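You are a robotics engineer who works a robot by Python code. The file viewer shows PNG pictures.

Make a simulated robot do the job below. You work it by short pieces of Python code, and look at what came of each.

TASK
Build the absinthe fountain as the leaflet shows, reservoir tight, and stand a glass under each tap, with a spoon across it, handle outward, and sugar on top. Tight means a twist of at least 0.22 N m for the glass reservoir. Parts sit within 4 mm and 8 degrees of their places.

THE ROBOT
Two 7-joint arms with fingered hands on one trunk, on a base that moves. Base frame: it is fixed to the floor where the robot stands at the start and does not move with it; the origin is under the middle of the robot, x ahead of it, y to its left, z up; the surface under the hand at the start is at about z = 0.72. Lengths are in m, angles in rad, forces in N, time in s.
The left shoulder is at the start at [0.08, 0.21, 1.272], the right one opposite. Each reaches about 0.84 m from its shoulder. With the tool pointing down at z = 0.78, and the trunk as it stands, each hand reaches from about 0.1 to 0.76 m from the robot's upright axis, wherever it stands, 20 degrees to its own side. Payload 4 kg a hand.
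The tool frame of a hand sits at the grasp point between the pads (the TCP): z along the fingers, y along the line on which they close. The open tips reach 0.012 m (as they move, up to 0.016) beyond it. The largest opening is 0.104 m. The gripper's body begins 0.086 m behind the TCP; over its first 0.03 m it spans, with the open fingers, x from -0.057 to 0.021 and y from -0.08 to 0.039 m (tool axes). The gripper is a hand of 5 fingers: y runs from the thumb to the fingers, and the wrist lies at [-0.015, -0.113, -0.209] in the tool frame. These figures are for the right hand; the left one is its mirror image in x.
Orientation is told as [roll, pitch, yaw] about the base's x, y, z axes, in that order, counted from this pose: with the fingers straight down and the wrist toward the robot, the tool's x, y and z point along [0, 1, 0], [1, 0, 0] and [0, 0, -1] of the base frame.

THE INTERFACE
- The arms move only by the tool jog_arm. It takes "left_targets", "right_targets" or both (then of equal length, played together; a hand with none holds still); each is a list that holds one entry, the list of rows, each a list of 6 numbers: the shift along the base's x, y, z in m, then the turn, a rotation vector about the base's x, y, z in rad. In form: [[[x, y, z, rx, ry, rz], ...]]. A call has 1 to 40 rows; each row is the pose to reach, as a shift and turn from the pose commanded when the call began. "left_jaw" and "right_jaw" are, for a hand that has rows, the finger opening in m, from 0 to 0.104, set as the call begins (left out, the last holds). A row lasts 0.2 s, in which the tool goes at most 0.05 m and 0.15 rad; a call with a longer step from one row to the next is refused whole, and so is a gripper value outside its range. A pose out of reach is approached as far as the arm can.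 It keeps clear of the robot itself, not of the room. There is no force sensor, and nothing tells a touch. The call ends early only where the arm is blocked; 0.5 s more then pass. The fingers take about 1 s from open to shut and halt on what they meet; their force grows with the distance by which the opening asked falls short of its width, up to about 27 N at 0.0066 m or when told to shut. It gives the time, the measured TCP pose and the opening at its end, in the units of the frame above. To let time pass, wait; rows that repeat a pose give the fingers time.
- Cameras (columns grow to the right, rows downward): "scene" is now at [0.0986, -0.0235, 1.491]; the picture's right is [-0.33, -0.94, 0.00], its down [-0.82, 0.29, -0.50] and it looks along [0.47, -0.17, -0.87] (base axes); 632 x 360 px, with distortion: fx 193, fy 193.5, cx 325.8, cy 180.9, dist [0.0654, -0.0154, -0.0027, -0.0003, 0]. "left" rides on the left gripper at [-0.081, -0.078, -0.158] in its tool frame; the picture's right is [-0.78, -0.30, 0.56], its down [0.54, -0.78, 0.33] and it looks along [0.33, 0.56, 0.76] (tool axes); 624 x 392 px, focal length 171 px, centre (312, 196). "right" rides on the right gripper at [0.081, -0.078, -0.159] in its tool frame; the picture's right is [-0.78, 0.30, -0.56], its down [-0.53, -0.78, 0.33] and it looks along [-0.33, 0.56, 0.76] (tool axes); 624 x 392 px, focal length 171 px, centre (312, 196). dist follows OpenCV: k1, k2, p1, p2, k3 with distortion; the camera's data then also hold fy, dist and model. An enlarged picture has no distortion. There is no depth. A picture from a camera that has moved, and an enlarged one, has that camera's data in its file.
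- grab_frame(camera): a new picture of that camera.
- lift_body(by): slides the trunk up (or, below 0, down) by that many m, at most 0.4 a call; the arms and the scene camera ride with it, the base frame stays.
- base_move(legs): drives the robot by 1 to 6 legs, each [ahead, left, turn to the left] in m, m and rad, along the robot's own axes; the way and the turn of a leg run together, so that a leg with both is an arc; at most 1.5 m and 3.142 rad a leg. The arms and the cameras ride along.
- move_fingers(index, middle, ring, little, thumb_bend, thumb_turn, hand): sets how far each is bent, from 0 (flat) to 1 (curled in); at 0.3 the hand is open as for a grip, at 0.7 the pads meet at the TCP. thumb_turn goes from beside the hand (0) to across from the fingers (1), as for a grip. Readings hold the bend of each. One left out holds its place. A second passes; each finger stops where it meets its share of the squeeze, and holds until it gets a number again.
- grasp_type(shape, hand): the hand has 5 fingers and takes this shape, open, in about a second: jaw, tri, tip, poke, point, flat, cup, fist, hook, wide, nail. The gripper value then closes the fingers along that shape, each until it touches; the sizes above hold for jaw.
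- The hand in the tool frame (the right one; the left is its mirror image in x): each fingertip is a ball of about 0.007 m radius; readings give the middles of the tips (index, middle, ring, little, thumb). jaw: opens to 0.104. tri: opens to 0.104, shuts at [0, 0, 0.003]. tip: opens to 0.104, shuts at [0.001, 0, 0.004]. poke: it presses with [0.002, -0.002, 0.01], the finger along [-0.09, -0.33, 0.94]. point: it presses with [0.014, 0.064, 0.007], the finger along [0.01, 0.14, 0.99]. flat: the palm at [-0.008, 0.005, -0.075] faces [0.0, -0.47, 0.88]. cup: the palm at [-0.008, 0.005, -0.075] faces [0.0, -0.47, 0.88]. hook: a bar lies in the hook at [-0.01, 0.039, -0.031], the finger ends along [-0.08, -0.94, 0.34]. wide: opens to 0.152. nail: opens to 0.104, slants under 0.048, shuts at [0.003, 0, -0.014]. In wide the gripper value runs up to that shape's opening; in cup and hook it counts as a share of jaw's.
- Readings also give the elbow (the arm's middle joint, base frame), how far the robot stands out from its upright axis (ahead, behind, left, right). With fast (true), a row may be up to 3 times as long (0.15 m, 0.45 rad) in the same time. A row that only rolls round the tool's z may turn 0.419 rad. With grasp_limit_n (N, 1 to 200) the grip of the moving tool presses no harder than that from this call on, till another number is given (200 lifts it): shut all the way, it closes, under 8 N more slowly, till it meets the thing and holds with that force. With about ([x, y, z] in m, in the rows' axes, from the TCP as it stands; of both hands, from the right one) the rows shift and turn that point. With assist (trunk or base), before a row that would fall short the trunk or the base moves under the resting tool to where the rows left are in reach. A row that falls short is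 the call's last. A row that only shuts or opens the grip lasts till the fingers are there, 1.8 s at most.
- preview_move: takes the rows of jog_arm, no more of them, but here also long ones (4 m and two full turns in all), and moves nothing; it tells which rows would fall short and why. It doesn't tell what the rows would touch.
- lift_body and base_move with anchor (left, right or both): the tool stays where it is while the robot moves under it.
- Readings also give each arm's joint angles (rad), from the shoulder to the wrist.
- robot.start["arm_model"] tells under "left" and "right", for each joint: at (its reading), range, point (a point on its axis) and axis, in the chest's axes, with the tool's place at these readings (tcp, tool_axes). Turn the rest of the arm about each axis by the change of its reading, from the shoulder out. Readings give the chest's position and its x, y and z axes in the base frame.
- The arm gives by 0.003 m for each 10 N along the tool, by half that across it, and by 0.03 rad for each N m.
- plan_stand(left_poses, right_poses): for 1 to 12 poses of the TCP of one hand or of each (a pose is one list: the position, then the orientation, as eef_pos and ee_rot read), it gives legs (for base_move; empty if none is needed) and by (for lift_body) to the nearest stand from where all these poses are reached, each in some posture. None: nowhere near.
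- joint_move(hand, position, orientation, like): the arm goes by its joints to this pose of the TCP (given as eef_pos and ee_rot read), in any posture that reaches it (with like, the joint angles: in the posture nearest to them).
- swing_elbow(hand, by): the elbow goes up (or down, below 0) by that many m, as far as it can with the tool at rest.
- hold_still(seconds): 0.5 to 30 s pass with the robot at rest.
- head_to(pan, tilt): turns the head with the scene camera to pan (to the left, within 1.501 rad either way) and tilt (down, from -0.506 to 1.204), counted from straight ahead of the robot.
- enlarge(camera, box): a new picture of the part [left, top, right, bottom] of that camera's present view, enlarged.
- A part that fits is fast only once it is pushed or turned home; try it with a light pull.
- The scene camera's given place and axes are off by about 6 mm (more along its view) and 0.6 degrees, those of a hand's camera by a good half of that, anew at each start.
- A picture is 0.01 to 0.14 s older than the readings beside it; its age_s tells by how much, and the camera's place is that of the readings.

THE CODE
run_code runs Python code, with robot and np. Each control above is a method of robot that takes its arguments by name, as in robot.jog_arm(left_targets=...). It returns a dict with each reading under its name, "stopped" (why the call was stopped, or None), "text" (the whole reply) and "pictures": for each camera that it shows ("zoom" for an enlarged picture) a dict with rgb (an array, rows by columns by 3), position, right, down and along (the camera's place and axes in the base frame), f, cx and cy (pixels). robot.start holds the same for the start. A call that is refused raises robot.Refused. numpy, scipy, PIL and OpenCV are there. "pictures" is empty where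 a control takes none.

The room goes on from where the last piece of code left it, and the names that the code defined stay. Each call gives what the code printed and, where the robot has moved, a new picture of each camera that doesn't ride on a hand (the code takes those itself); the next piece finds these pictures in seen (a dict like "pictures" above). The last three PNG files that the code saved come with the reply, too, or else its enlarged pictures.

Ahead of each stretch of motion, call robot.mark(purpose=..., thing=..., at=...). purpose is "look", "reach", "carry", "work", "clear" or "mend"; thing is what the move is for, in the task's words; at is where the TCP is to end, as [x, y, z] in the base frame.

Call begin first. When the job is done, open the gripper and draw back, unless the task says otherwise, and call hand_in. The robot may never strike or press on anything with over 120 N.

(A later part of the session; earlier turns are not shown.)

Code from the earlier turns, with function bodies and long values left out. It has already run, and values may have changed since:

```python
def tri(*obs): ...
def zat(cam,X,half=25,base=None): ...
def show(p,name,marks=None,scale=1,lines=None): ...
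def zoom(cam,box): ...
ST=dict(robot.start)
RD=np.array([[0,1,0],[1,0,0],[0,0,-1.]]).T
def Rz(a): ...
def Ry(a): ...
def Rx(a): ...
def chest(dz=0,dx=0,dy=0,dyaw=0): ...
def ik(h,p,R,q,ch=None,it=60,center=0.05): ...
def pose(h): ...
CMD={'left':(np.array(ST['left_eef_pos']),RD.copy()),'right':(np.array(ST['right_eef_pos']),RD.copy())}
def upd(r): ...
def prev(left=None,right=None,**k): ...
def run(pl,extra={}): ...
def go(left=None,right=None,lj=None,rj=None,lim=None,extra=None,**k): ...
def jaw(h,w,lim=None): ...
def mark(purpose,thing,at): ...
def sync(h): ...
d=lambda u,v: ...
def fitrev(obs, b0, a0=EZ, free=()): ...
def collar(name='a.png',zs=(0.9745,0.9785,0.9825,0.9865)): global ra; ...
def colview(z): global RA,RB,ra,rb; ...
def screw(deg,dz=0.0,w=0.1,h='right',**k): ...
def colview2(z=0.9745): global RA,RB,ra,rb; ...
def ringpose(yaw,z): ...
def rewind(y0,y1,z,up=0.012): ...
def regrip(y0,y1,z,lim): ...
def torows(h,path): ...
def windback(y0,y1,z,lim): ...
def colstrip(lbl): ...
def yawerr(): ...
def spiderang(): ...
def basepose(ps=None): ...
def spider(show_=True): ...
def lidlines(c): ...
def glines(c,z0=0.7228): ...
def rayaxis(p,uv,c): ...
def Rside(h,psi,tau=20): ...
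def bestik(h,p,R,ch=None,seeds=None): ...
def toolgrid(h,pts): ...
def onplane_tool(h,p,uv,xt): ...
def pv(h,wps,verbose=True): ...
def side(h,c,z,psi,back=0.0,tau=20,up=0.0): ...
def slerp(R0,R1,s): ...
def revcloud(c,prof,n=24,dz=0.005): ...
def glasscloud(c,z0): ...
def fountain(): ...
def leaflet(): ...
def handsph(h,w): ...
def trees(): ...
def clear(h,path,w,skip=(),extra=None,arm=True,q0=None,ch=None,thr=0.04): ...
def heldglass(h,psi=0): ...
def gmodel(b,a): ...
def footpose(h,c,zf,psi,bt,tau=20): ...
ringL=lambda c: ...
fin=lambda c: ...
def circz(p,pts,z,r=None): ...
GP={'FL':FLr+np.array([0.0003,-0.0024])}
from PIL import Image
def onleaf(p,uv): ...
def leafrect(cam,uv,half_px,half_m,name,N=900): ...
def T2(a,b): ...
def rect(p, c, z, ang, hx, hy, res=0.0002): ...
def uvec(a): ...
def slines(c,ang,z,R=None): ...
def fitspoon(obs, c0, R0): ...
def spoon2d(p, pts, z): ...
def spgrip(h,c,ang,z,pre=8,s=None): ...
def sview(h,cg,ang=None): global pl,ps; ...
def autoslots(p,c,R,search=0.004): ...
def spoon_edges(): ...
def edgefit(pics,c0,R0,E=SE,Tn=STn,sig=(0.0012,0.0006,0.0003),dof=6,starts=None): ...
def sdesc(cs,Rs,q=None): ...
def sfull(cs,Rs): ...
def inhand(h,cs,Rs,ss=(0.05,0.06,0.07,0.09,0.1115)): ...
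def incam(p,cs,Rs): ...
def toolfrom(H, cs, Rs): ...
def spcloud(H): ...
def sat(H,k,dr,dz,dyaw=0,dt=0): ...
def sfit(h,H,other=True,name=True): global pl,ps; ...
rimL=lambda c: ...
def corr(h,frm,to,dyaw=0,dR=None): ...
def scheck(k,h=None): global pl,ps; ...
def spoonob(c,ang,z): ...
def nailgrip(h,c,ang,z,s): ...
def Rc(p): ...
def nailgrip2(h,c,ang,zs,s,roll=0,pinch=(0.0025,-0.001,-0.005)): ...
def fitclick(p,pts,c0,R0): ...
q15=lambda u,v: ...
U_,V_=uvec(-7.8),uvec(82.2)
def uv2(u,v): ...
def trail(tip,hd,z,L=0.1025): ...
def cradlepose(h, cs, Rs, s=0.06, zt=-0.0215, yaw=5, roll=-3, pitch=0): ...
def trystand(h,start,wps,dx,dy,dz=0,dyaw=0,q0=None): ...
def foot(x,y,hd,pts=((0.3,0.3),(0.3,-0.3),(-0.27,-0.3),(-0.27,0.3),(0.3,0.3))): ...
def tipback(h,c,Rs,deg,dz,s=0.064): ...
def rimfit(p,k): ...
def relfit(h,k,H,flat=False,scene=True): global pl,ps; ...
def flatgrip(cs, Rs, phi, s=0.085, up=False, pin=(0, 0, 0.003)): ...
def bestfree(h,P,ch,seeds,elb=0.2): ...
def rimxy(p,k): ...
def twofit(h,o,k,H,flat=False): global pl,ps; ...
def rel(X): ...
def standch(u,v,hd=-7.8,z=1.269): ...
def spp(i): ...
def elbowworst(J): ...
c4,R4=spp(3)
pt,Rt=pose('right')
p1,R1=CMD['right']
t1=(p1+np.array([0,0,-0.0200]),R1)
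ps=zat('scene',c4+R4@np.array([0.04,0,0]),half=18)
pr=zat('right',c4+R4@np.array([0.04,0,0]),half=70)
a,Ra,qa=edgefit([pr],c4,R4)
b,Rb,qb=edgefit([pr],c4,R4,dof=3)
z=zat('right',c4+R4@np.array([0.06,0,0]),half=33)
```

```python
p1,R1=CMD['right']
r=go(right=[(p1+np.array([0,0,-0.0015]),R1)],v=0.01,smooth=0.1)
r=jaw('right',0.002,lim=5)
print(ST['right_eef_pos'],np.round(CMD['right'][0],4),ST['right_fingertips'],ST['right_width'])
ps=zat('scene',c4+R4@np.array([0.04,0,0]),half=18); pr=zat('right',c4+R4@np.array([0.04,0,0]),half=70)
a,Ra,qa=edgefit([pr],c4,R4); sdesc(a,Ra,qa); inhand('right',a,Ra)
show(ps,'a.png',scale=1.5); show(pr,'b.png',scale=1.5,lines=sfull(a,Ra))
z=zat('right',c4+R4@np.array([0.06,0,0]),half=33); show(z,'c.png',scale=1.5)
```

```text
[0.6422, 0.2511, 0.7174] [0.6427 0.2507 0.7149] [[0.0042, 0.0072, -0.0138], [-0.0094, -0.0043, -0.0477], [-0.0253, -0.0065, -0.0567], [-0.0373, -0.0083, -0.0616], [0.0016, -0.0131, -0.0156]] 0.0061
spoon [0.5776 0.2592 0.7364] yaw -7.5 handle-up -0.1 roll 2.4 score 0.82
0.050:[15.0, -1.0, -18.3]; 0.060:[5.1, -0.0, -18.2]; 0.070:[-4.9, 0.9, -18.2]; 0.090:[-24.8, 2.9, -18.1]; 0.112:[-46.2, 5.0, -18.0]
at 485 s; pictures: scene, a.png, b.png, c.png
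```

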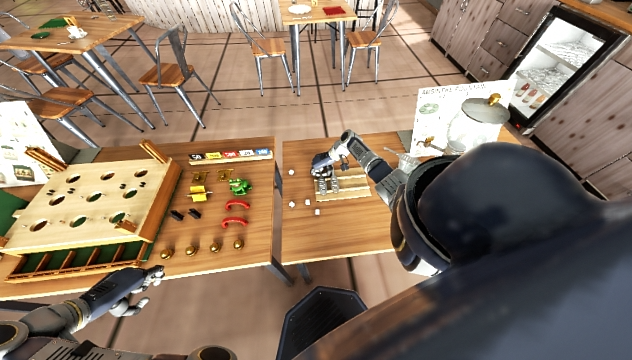

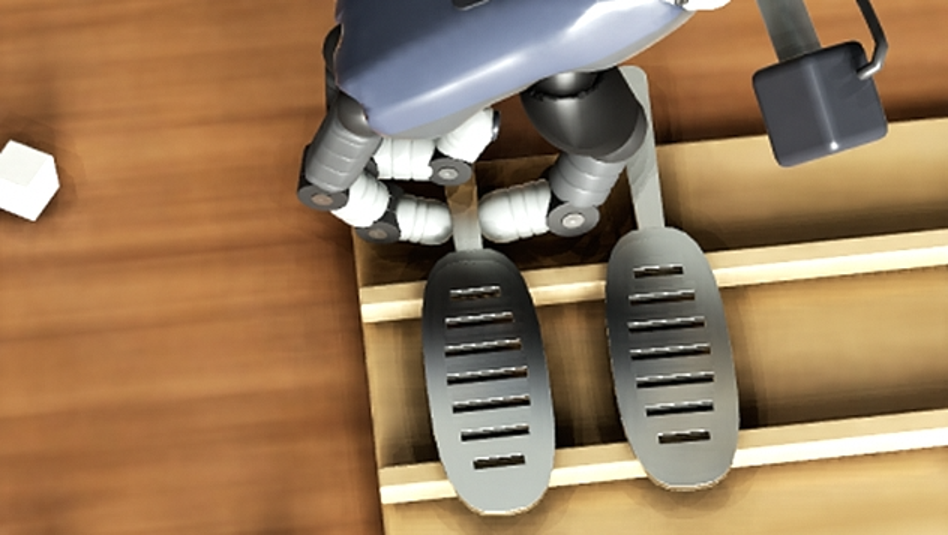

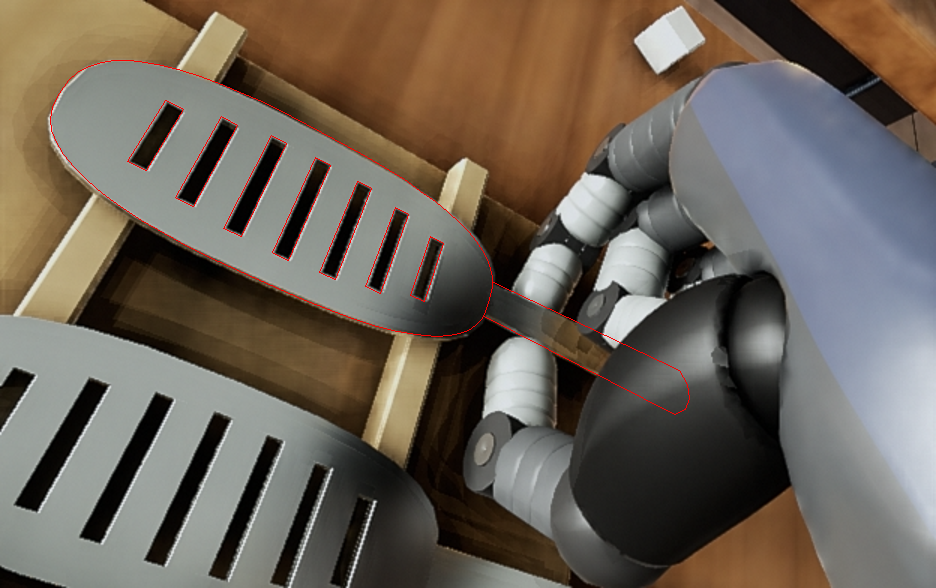

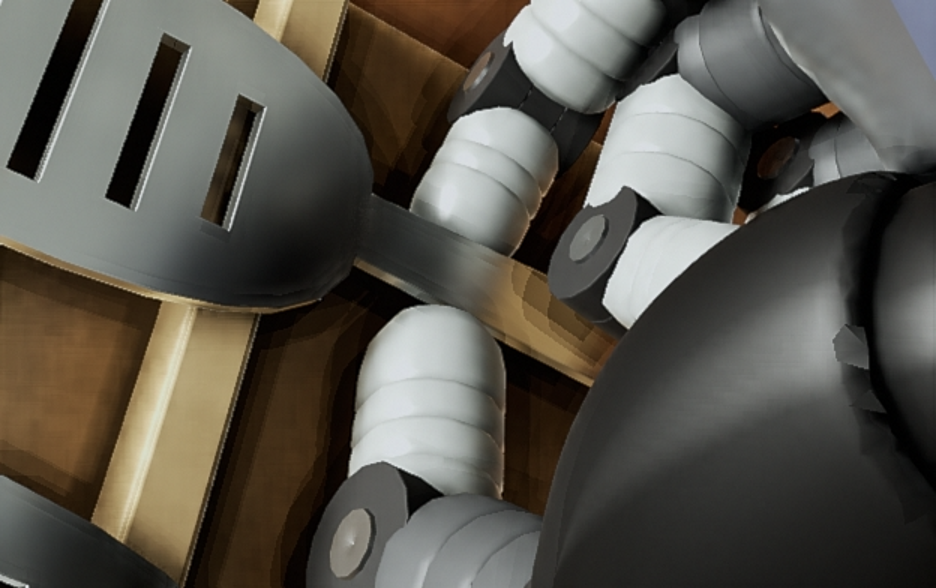

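```python
p1,R1=CMD['right']; t1=(p1+np.array([0,0,0.0015]),R1)
r=run({'right':[t1]*4},{'grasp_limit_n':14})
def lookp(c,R):
    global ps,pr,z
    print(ST['right_eef_pos'],np.round(CMD['right'][0],4),ST['right_fingertips'],ST['right_width'])
    ps=zat('scene',c+R@np.array([0.04,0,0]),half=18); pr=zat('right',c+R@np.array([0.04,0,0]),half=70)
    a,Ra,qa=edgefit([pr],c,R,starts=[(0,0,0,0,0,0),(0,0,2,0,-3,0)]); sdesc(a,Ra,qa); inhand('right',a,Ra)
    show(ps,'a.png',scale=1.5); show(pr,'b.png',scale=1.5,lines=sfull(a,Ra))
    z=zat('right',c+R@np.array([0.06,0,0]),half=33); show(z,'c.png',scale=1.5)
    return a,Ra
a,Ra=lookp(c4,R4)
```

```text
[0.6414, 0.2496, 0.7175] [0.6427 0.2507 0.7164] [[0.0043, 0.0014, -0.0139], [-0.0087, -0.0028, -0.0582], [-0.0252, -0.0066, -0.065], [-0.0358, -0.0062, -0.0704], [0.002, -0.0083, -0.0164]] 0.0001
spoon [0.5777 0.26   0.7386] yaw -7.0 handle-up 3.3 roll 2.2 score 0.82
0.050:[14.8, 2.1, -23.2]; 0.060:[4.9, 3.2, -23.7]; 0.070:[-5.0, 4.2, -24.3]; 0.090:[-24.9, 6.4, -25.4]; 0.112:[-46.2, 8.7, -26.6]
at 487 s; pictures: scene, a.png, b.png, c.png
```

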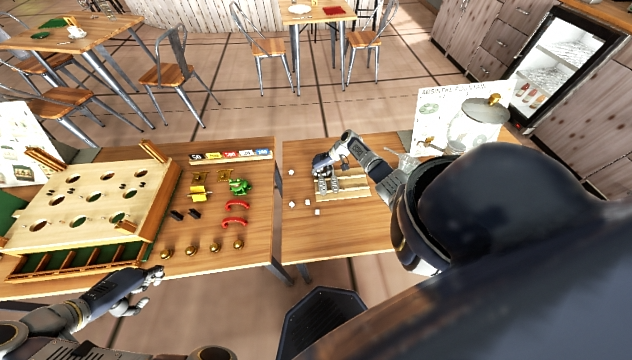

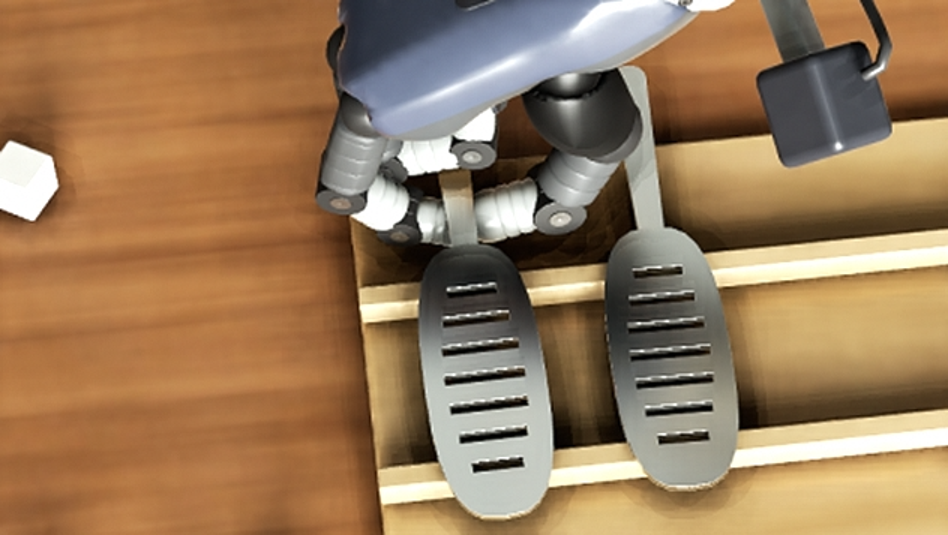

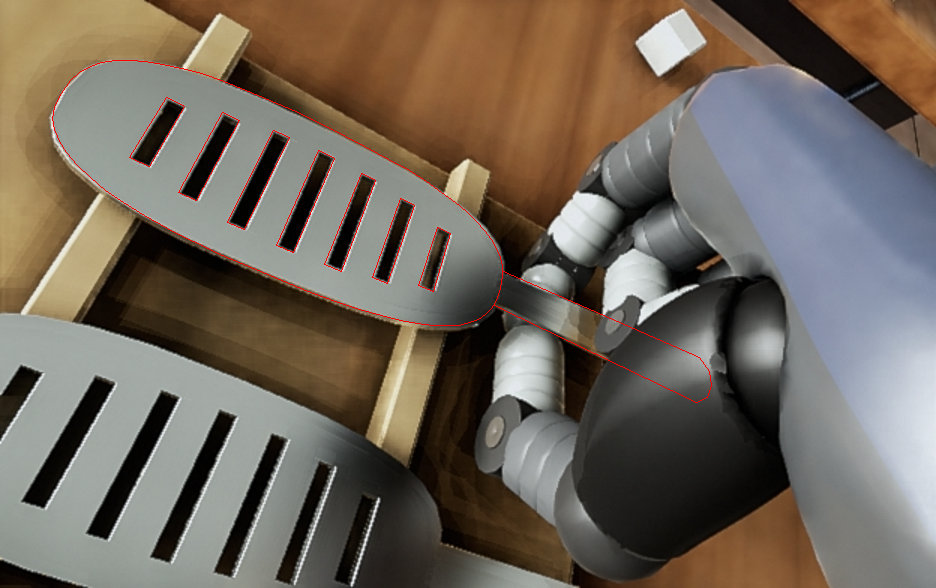

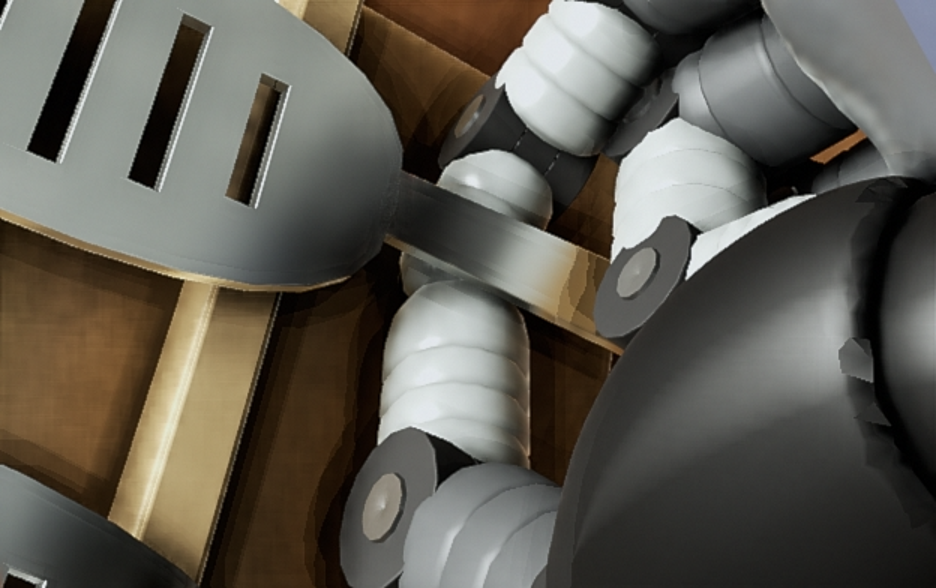

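```python
cs_,Rs_=np.array([0.578,0.2595,0.7386]),Rz(-7.3)
wps=[tipback('right',cs_,Rs_,-3,0.004,s=0.061),tipback('right',cs_,Rs_,-9,0.012,s=0.061),tipback('right',cs_,Rs_,-14,0.026,s=0.061)]
pl_=prev(right=wps,v=0.005,w=0.05)
mark('carry','third spoon off the rack',wps[-1][0])
r=go(right=wps,v=0.005,w=0.05,lim=4)
a,Ra=lookp(cs_+np.array([0,0,0.025]),Rs_)
b,Rb,qb=edgefit([ps,pr],a,Ra); sdesc(b,Rb,qb); print(ST['right_bend'])
```

```text
8 rows: every row is in reach
right fingertips at the last pose, as now bent (base frame): [[0.638, 0.253, 0.758], [0.658, 0.242, 0.798], [0.675, 0.235, 0.8], [0.686, 0.232, 0.803], [0.638, 0.243, 0.759]]
[0.6387, 0.2508, 0.7429] [0.6375 0.2514 0.742 ] [[0.0054, 0.004, -0.0142], [-0.008, -0.0031, -0.0536], [-0.0257, -0.006, -0.0614], [-0.0359, -0.0062, -0.0673], [0.0014, -0.0077, -0.0154]] 0.0001
spoon [0.5792 0.2665 0.7679] yaw -13.2 handle-up 6.4 roll -6.3 score 0.34
0.050:[18.6, 2.3, -26.1]; 0.060:[9.2, 2.3, -29.6]; 0.070:[-0.2, 2.4, -33.1]; 0.090:[-18.9, 2.4, -40.0]; 0.112:[-39.1, 2.5, -47.5]
spoon [0.5796 0.269  0.7624] yaw -10.3 handle-up 3.2 roll 3.0 score 0.35
[0.76, 0.97, 0.99, 1.0, 0.5, 1.0]
at 489 s; pictures: scene, a.png, b.png, c.png
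```

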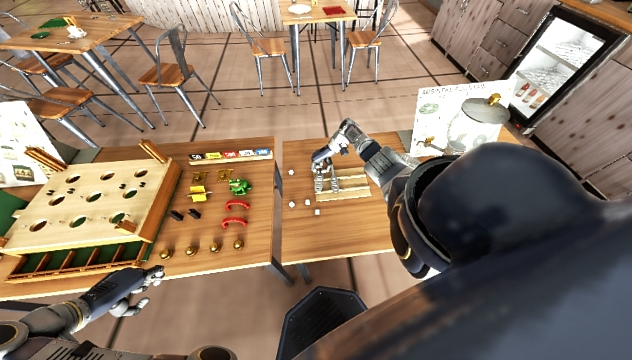

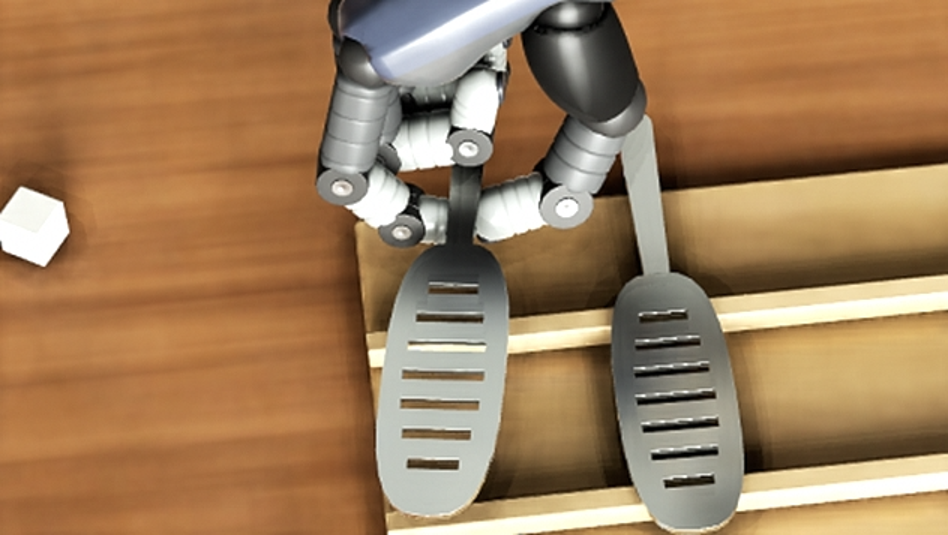

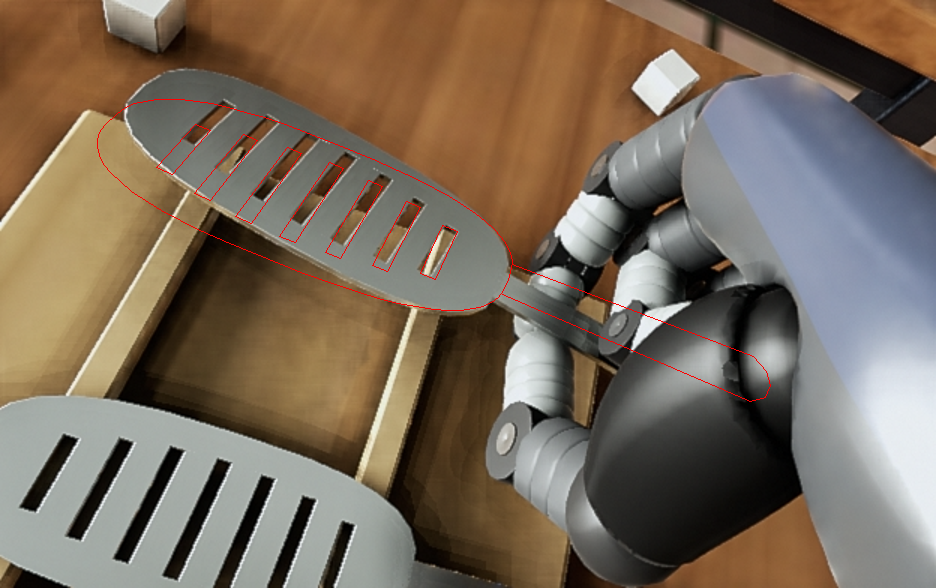

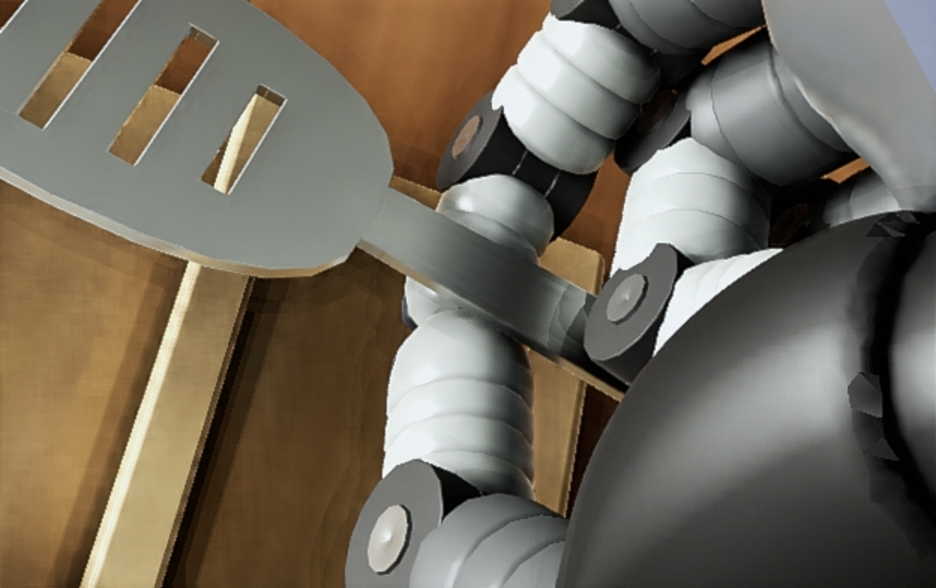

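```python
def multifit(pics,c,R,piv=0.061,yaws=(-14,-7,0,7,14),pits=(0,6),rolls=(0,)):
    best=None
    for dy in yaws:
        for dp in pits:
          for dr in rolls:
            R2=Rz(dy)@R@Ry(-dp)@Rx(dr); c2=c+R@np.array([piv,0,0])-R2@np.array([piv,0,0])
            o=edgefit(pics,c2,R2)
            if best is None or o[2]>best[2]: best=o
    sdesc(*best); return best[:2]
a,Ra=multifit([ps,pr],cs_+np.array([0,0,0.025]),Rs_,yaws=(-16,-11),rolls=(0,8,-8))
inhand('right',a,Ra)
show(ps,'a.png',scale=1.5,lines=sfull(a,Ra)); show(pr,'b.png',scale=1.5,lines=sfull(a,Ra))
print('tip',a+Ra@np.array([-0.047,0,0]))
```

```text
spoon [0.5801 0.273  0.7635] yaw -19.9 handle-up 3.8 roll -0.1 score 0.69
0.050:[17.7, 2.9, -19.5]; 0.060:[8.3, 1.8, -22.6]; 0.070:[-1.2, 0.7, -25.6]; 0.090:[-20.1, -1.6, -31.8]; 0.112:[-40.4, -4.0, -38.3]
tip [0.536  0.289  0.7604]
at 489 s; pictures: a.png, b.png
```

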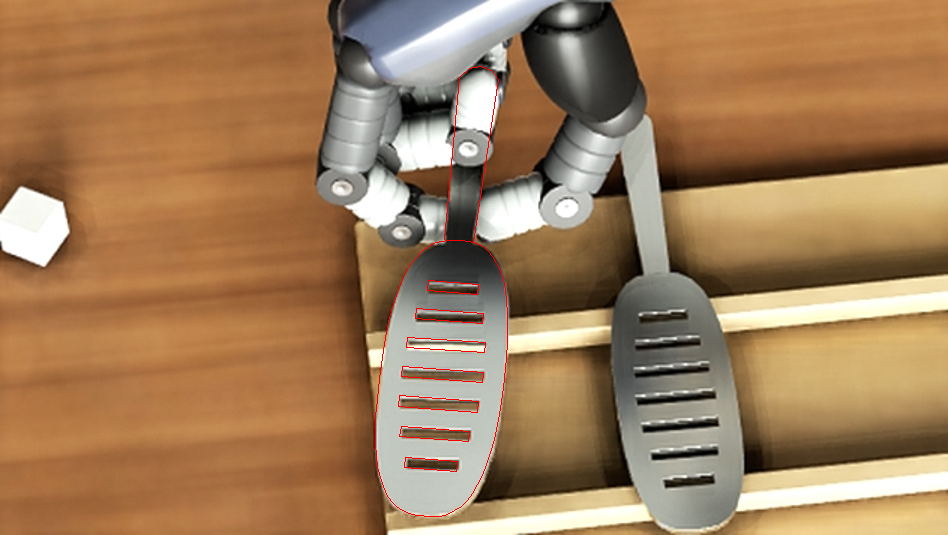

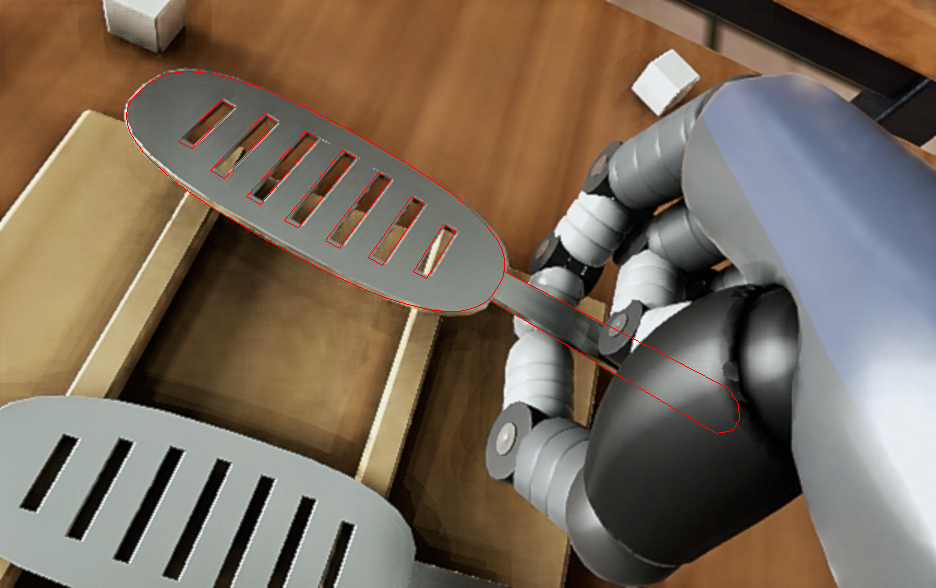

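```python
pt,Rt=pose('right'); H3=(Rt.T@(a-pt),Rt.T@Ra); z0=zoom('right',[184,130,394,270])
def relpose(a_,l_,z_):
    bx,by,bh=ST['robot x, y, heading']; return np.array([bx,by,0])+Rz(np.degrees(bh))@np.array([a_,l_,z_])
hd=np.degrees(ST['robot x, y, heading'][2])
Rs3=Rz(hd-45)@Ry(-1.5)
Rt3=Rs3@H3[1].T
wr=[toolfrom(H3,a+np.array([-0.03,-0.005,0.06]),Rz(-20)@Ry(-2)),(relpose(0.34,-0.33,0.92),Rt3)]
wl=[(relpose(0.42,0.26,0.93),Rz(hd-65)@RD)]
pl_=prev(right=wr,left=wl,v=0.03,w=0.08); q_=clear('right',pl_['right'],0.002,extra=spcloud(H3),thr=0.1)
q=np.array(ST['right_joint angles'])
for p_,R_ in pl_['right'][::2]:
    q,e,m,J=ik('right',p_,R_,q,chest(),it=30); print(np.round(p_,3),np.round(J[3],2),'%.3f %.2f'%elbowworst(J),'m %.2f'%m)
```

```text
11 rows: every row is in reach
left fingertips at the last pose, as now bent (base frame): [[0.309, 0.753, 0.943], [0.299, 0.777, 0.976], [0.308, 0.791, 0.984], [0.314, 0.8, 0.991], [0.28, 0.78, 0.944]]
right fingertips at the last pose, as now bent (base frame): [[0.448, 0.194, 0.937], [0.469, 0.18, 0.971], [0.485, 0.172, 0.973], [0.497, 0.168, 0.976], [0.448, 0.183, 0.936]]
right 11 rows: {'fountain': (45, 'arm', 6), 'table': (15, 'tip', 0)}
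[0.633 0.251 0.751] [0.38 0.12 1.03] 0.105 0.07 m 0.33
[0.607 0.245 0.798] [0.35 0.08 1.02] 0.072 0.13 m 0.54
[0.565 0.231 0.833] [0.31 0.04 1.02] 0.044 0.17 m 0.49
[0.52  0.216 0.866] [0.27 0.   1.02] 0.032 0.20 m 0.47
[0.475 0.2   0.9  ] [ 0.23 -0.03  1.04] 0.037 0.23 m 0.28
[0.448 0.191 0.92 ] [ 0.21 -0.05  1.06] 0.043 0.24 m 0.16
at 489 s; pictures: scene, 1644_zoom.png
```

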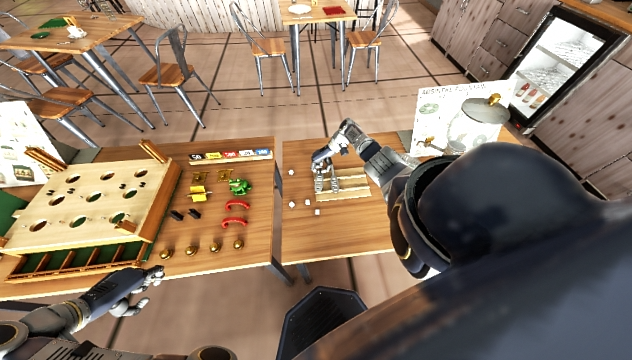

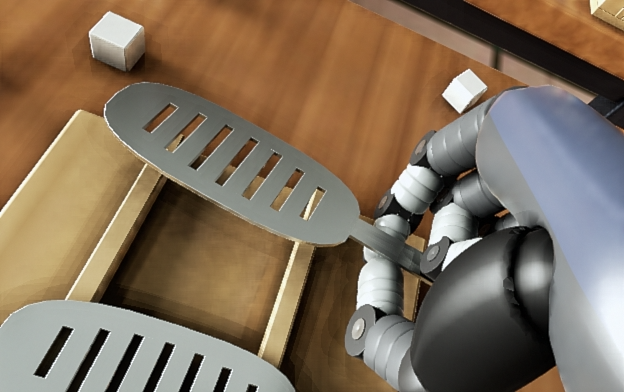

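```python
wr=[toolfrom(H3,a+np.array([-0.03,0.0,0.06]),Rz(-20)@Ry(-2)),(relpose(0.36,-0.22,0.91),Rt3)]
pl_=prev(right=wr,left=wl,v=0.03,w=0.08); q_=clear('right',pl_['right'],0.002,extra=spcloud(H3),thr=0.1); print(np.round(q_,2))
mark('carry','third spoon toward the far-right glass',wr[-1][0])
r=go(right=wr,left=wl,v=0.03,w=0.08)
print(ST['right_eef_pos'],ST['right_elbow'],ST['right_joint angles'])
def creep(h,H,z0):
    z1=zoom(h,[184,130,394,270] if h=='right' else [230,130,440,270]); pt,Rt=pose(h)
    a,Ra,qa=edgefit([z1],pt+Rt@H[0],Rt@H[1]); sdesc(a,Ra,qa); inhand(h,a,Ra)
    Image.fromarray(np.hstack([z0['rgb'],z1['rgb']])).save('b.png'); return (Rt.T@(a-pt),Rt.T@Ra),z1
H3n,z1=creep('right',H3,z0)
```

```text
12 rows: every row is in reach
left fingertips at the last pose, as now bent (base frame): [[0.309, 0.753, 0.943], [0.299, 0.777, 0.976], [0.308, 0.791, 0.984], [0.314, 0.8, 0.991], [0.28, 0.78, 0.944]]
right fingertips at the last pose, as now bent (base frame): [[0.424, 0.304, 0.927], [0.445, 0.289, 0.961], [0.462, 0.281, 0.963], [0.473, 0.277, 0.966], [0.425, 0.292, 0.926]]
right 12 rows: {'fountain': (62, 'arm', 6), 'table': (14, 'tip', 0)}
[ 1.56  0.96 -1.6   1.87  1.58 -1.3  -0.57]
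[0.424, 0.3012, 0.9123] [0.2166, 0.0895, 0.9489] [1.374, 0.476, -1.07, 1.873, 1.206, -1.806, -0.651]
spoon [0.3709 0.3279 0.9354] yaw -26.3 handle-up 3.9 roll -3.6 score 0.64
0.050:[16.3, 2.8, -22.1]; 0.060:[7.1, 1.0, -25.6]; 0.070:[-2.1, -0.7, -29.0]; 0.090:[-20.5, -4.3, -36.0]; 0.112:[-40.3, -8.1, -43.5]
at 492 s; pictures: scene, b.png
```

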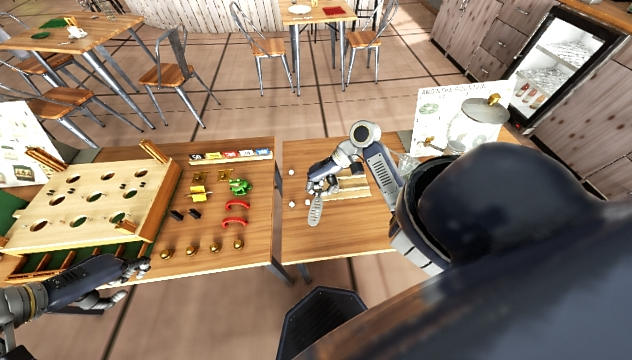

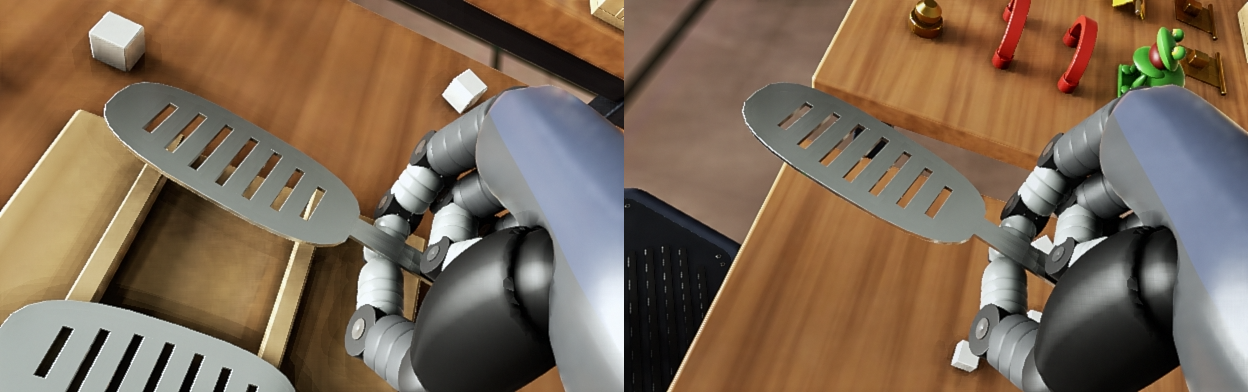

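```python
pt,Rt=pose('right'); c0=pt+Rt@H3n[0]; R0=Rt@H3n[1]
ps=zat('scene',c0+R0@np.array([0.03,0,0]),half=26); pr=zat('right',c0+R0@np.array([0.03,0,0]),half=70); pl=zat('left',c0+R0@np.array([0.03,0,0]),half=34)
for nm,P in (('scene',[ps]),('right',[pr]),('left',[pl]),('s+l',[ps,pl]),('s+r',[ps,pr])):
    print(nm,end=' '); b,Rb=multifit(P,c0,R0,yaws=(0,),pits=(0,),rolls=(-4,0,4))
show(ps,'a.png',scale=1.5,lines=sfull(b,Rb)); show(pl,'b.png',scale=1.5,lines=sfull(b,Rb))
z=zat('right',c0+R0@np.array([0.066,0,0]),half=33); show(z,'c.png',scale=1.5)
print(ST['right_fingertips'])
```

```text
scene spoon [0.3625 0.3302 0.9473] yaw -25.0 handle-up -0.5 roll -4.4 score 0.90
right spoon [0.3708 0.3279 0.9355] yaw -26.3 handle-up 4.0 roll -3.4 score 0.64
left spoon [0.3709 0.3279 0.9354] yaw -26.3 handle-up 3.9 roll -7.6 score 0.00
s+l spoon [0.3625 0.3302 0.9473] yaw -25.0 handle-up -0.5 roll -4.4 score 0.45
s+r spoon [0.3702 0.3296 0.9321] yaw -25.7 handle-up 2.9 roll -0.3 score 0.63
[[0.0054, 0.004, -0.0142], [-0.0079, -0.0025, -0.0549], [-0.0251, -0.006, -0.0628], [-0.0367, -0.0066, -0.0678], [0.0033, -0.0069, -0.0146]]
at 492 s; pictures: a.png, b.png, c.png
```

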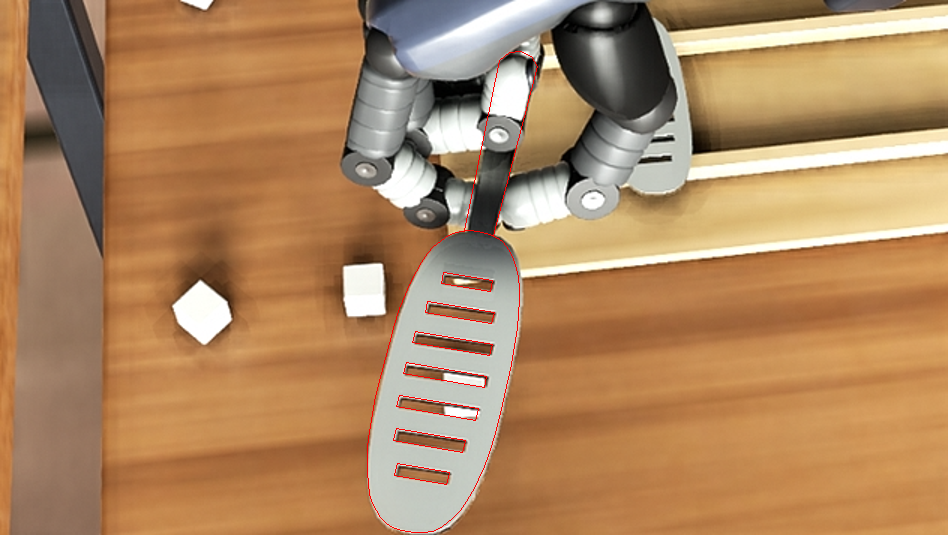

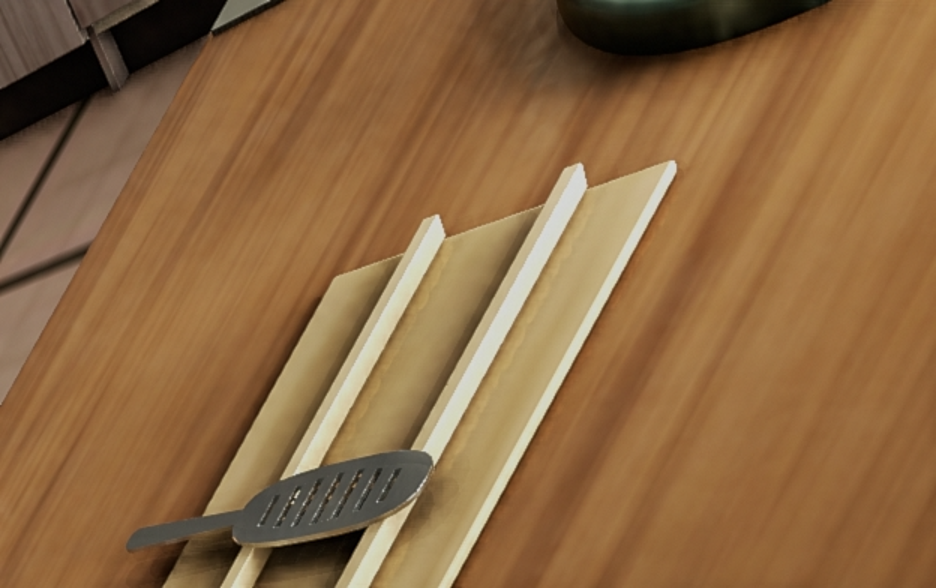

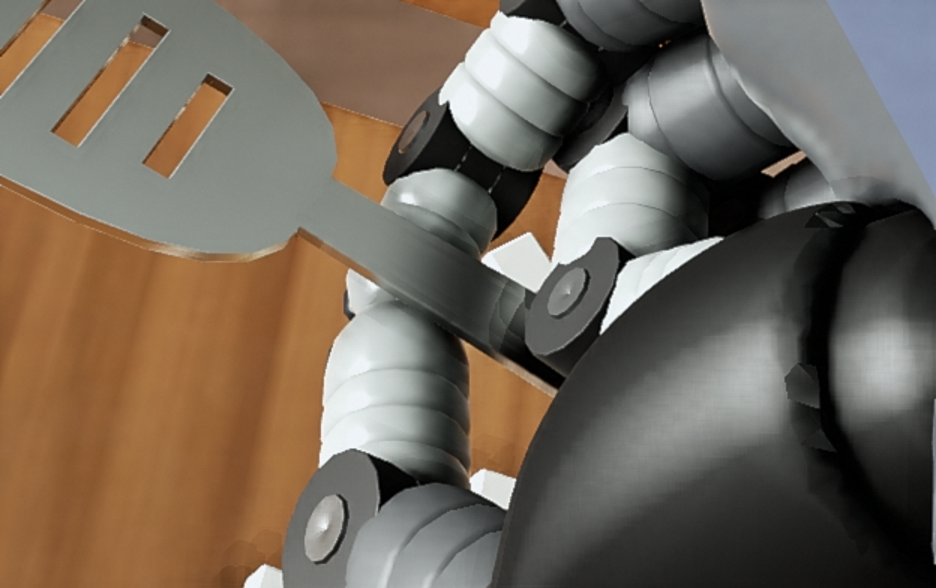

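```python
Rs_=Rz(-26); piv=pose('right')[0]+np.array([0,0,0.02])
dR=Rs_@Rx(7)@Ry(2)@Rs_.T
t1=corr('right',piv,piv,dR=dR)
mark('mend','spoon creeping in the cradle',t1[0])
r=go(right=[t1],w=0.06,smooth=0.5)
H3a,za=creep('right',H3n,z1)
r=upd(robot.hold_still(seconds=2))
H3b,zb=creep('right',H3a,za)
def hdesc(H): 
    x=H[1][:,0]; print('in hand: origin',np.round(H[0]*1000,1),'yaw %.1f pitch %.1f'%(np.degrees(np.arctan2(x[1],abs(x[0]))),np.degrees(np.arcsin(-x[2]))))
for H in (H3,H3n,H3a,H3b): hdesc(H)
Image.fromarray(np.vstack([np.hstack([z0['rgb'],z1['rgb']]),np.hstack([za['rgb'],zb['rgb']])])).save('b.png')
```

```text
spoon [0.3706 0.3284 0.9363] yaw -25.7 handle-up 1.3 roll 4.4 score 0.76
0.050:[17.2, 4.5, -19.6]; 0.060:[8.0, 2.9, -23.0]; 0.070:[-1.3, 1.2, -26.4]; 0.090:[-19.9, -2.0, -33.1]; 0.112:[-39.8, -5.5, -40.3]
spoon [0.3699 0.3286 0.9374] yaw -25.5 handle-up 0.9 roll 4.6 score 0.76
0.050:[17.9, 5.4, -19.6]; 0.060:[8.6, 3.8, -22.9]; 0.070:[-0.7, 2.2, -26.2]; 0.090:[-19.3, -1.0, -32.8]; 0.112:[-39.3, -4.5, -39.9]
in hand: origin [65.2  8.6 -4.9] yaw -6.8 pitch 17.8
in hand: origin [62.5 11.7 -5.2] yaw -10.9 pitch 20.5
in hand: origin [63.8 12.7 -3.5] yaw -10.0 pitch 19.6
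in hand: origin [64.6 13.5 -3.8] yaw -9.8 pitch 19.3
at 494 s; pictures: scene, b.png
```

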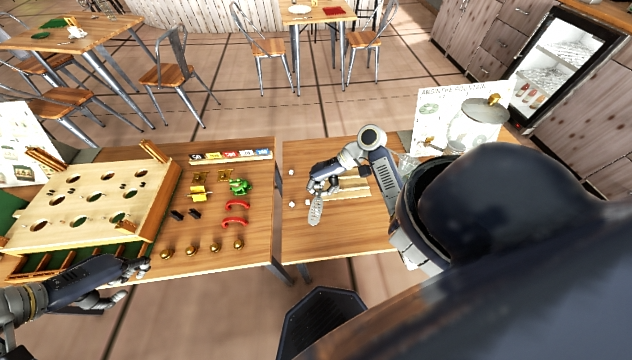

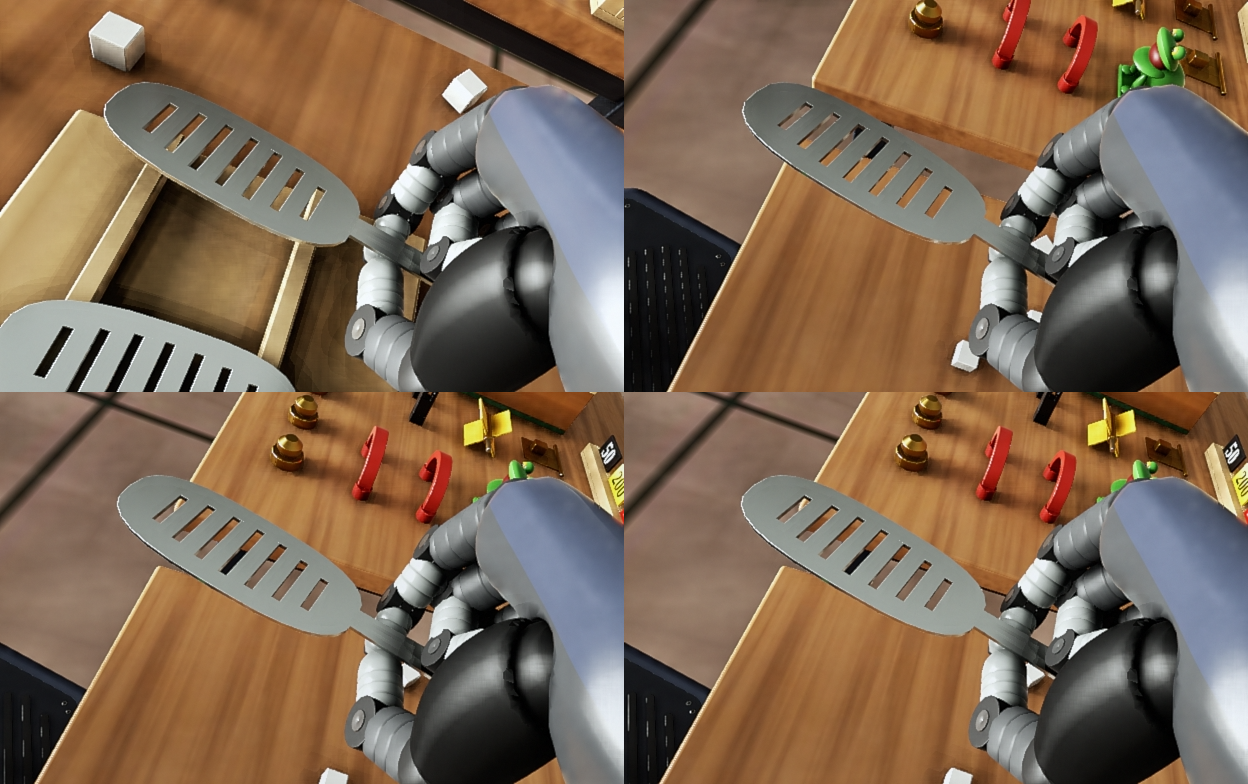

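```python
H3=H3b
def armsph(h,w,extra=None):
    nm,C,Rr=handsph(h,w); p,R=pose(h)
    if extra is not None: C=np.vstack([C,extra]); Rr=np.r_[Rr,np.zeros(len(extra))]; nm=nm+['held']*len(extra)
    X=p+C@R.T; q,e,m,J=ik(h,p,R,np.array(ST[h+'_joint angles']),chest(),it=3,center=0)
    A=np.array([J[5]+(J[3]-J[5])*s for s in np.linspace(0,1,7)]+[J[3]+(J[1]-J[3])*s for s in np.linspace(0.25,0.75,3)])
    return np.vstack([X,A]),np.r_[Rr,np.full(len(A),0.06)],nm+['arm']*len(A)
def basesim(legs,ex={},thr=0.1):
    bx,by,bh=ST['robot x, y, heading']; T=trees(); best={}
    S_={h:armsph(h,0.02,ex.get(h)) for h in ('left','right')}
    x,y,t=bx,by,bh; legmin=9
    for li,(a_,l_,tu) in enumerate(legs):
        for i in range(12):
            t+=tu/24; x+=(a_*np.cos(t)-l_*np.sin(t))/12; y+=(a_*np.sin(t)+l_*np.cos(t))/12; t+=tu/24
            for h,(X,rr,nm) in S_.items():
                Y=(X-[bx,by,0])@Rz(np.degrees(t-bh)).T+[x,y,0]
                for k,tr in T.items():
                    dd=tr.query(Y)[0]-rr; j=np.argmin(dd)
                    if (h,k) not in best or dd[j]<best[h,k][0]: best[h,k]=(dd[j],nm[j],li,i)
            pl8=np.vstack([np.linspace(A_,B_,12) for A_,B_ in (((0.11,0.255),(0.255,0.11)),((0.255,0.11),(0.255,-0.11)),((0.255,-0.11),(0.11,-0.255)))])@Rz(np.degrees(t))[:2,:2].T+[x,y]
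            LG=np.array([uv2(0.27,v_) for v_ in (0.435,0.455,0.475,0.555,0.595)])
            legmin=min(legmin,np.linalg.norm(pl8[:,None]-LG[None],axis=2).min())
    print({k:(round(float(v[0])*1000),)+v[1:] for k,v in best.items() if v[0]<thr},'leg %.3f'%legmin)
    print('end',np.round([x,y,t],3),'u %.3f v %.3f th %.1f'%(x*U_[0]+y*U_[1],x*V_[0]+y*V_[1],np.degrees(t)+7.8))
    for h in S_: print(h,np.round((pose(h)[0]-[bx,by,0])@Rz(np.degrees(t-bh)).T+[x,y,0],3))
    return (np.array([x+0.003,y,ST['chest position'][2]]),Rz(np.degrees(t)))
legs=[[-0.08,-0.045,-0.53],[0,-0.40,0],[0.06,-0.02,0]]
ch=basesim(legs,{'right':spcloud(H3)})
q,e,m,J=bestik('right',*sat(H3,'FR',0,0),ch); print(np.round(q,2),e,m,np.round(J[3],2),elbowworst(J))
print(np.round(sat(H3,'FR',0,0)[0],3),np.round(sat(H3,'FR',0,0)[1],2))
```

```text
{('right', 'fountain'): (52, 'arm', 0, 6), ('right', 'gC'): (81, 'tip', 1, 2), ('right', 'gD'): (82, 'tip', 1, 6), ('right', 'sNR'): (46, 'tip', 1, 9)} leg 0.062
end [-0.064 -0.112 -0.138] u -0.048 v -0.120 th -0.1
left [0.389 0.087 0.93 ]
right [ 0.265 -0.379  0.913]
[ 0.23  1.   -0.71  0.53  1.38 -1.22 -0.95] 1.2724304966816376e-08 0.4982358551726952 [ 0.21 -0.43  1.05] (np.float64(0.08844422104100072), np.float64(0.0982791467170995))
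[ 0.54  -0.28   0.839] [[-0.71  0.69 -0.18]
 [ 0.63  0.72  0.28]
 [ 0.32  0.08 -0.94]]
at 494 s; pictures: none, as the robot has not moved
```

```python
mark('carry','third spoon to the far-right glass',sat(H3,'FR',0,0.01)[0])
r=upd(robot.base_move(legs=[legs[0]])); print(r['stopped'],ST['robot x, y, heading'])
H3c,zc=creep('right',H3,zb); hdesc(H3c)
bx,by,bh=ST['robot x, y, heading']; ch=basesim(legs[1:],{'right':spcloud(H3)})
```

```text
None [-0.0643, 0.3137, -0.132]
spoon [0.2278 0.097  0.9375] yaw -55.8 handle-up 1.6 roll 3.8 score 0.79
0.050:[18.9, 4.6, -20.4]; 0.060:[9.7, 2.9, -23.8]; 0.070:[0.4, 1.3, -27.2]; 0.090:[-18.1, -2.0, -34.0]; 0.112:[-38.0, -5.6, -41.4]
in hand: origin [65.4 12.9 -4. ] yaw -10.1 pitch 20.0
{('right', 'fountain'): (53, 'litM', 0, 5), ('right', 'gC'): (80, 'tip', 0, 2), ('right', 'gD'): (80, 'tip', 0, 7), ('right', 'sNR'): (44, 'tip', 0, 9)} leg 0.134
end [-0.06  -0.111 -0.132] u -0.045 v -0.118 th 0.2
left [0.389 0.088 0.93 ]
right [ 0.268 -0.378  0.913]
at 497 s; pictures: scene, b.png
```

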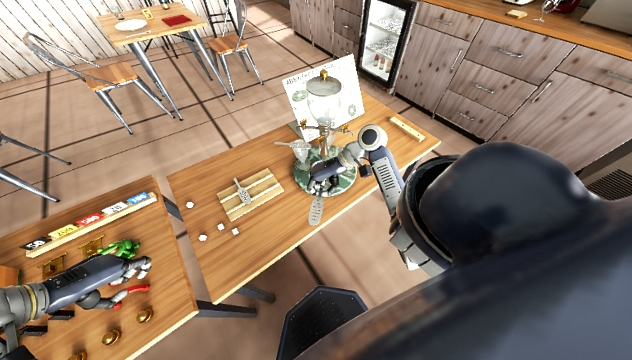

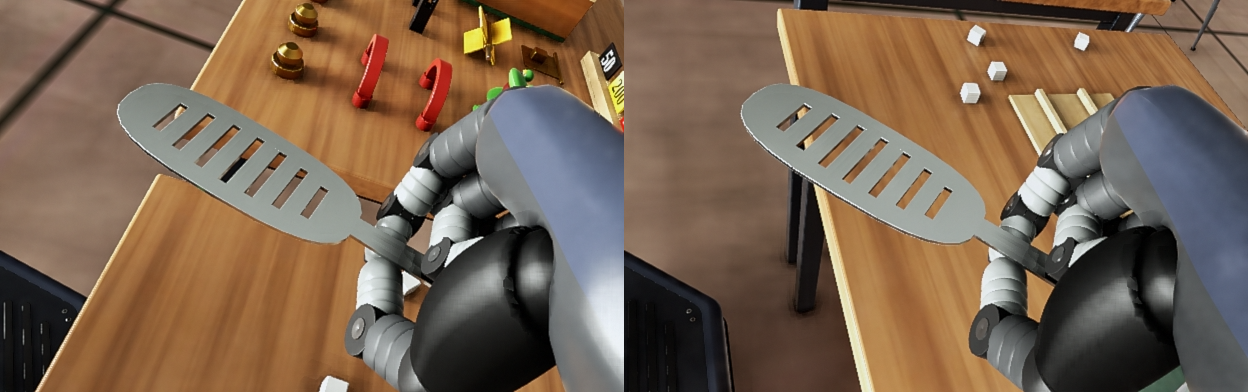

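```python
SUG0=[np.array([0.46,0.32,0.731]),np.array([0.52,0.35,0.731]),np.array([0.52,0.42,0.731]),np.array([0.69,0.39,0.731])]
sugpics=[[zat('scene',X,half=16),zat('right',X,half=33),zat('left',X,half=33)] for X in SUG0]
r=upd(robot.base_move(legs=legs[1:])); print(r['stopped'],ST['robot x, y, heading'])
r=upd(robot.head_to(pan=-0.1,tilt=0.95))
sync('left'); sync('right')
H3d,zd=creep('right',H3,zc); hdesc(H3d)
for k in GP: print(k,np.round(rimxy(zat('scene',np.array([*GP[k],0.8626]),half=16),k)[0]*1000,1))
z2=zat('scene',np.array([0.47,-0.22,0.84]),half=55); show(z2,'a.png',scale=2,lines=sum([rimL(GP[k]) for k in GP],[]))
```

```text
None [-0.0619, -0.1008, -0.126]
spoon [ 0.2369 -0.3181  0.9374] yaw -55.2 handle-up 1.4 roll 3.9 score 0.81
0.050:[17.5, 2.9, -21.8]; 0.060:[8.2, 1.4, -25.2]; 0.070:[-1.1, -0.2, -28.5]; 0.090:[-19.7, -3.2, -35.3]; 0.112:[-39.6, -6.6, -42.5]
in hand: origin [64.2 10.7 -5.7] yaw -9.4 pitch 19.6
FL [-0.1  0.6  0. ]
NL [ 0.9 -0.2  0. ]
FR [-0.8 -0.   0. ]
NR [0.5 1.4 0. ]
at 502 s; pictures: scene, b.png, a.png
```

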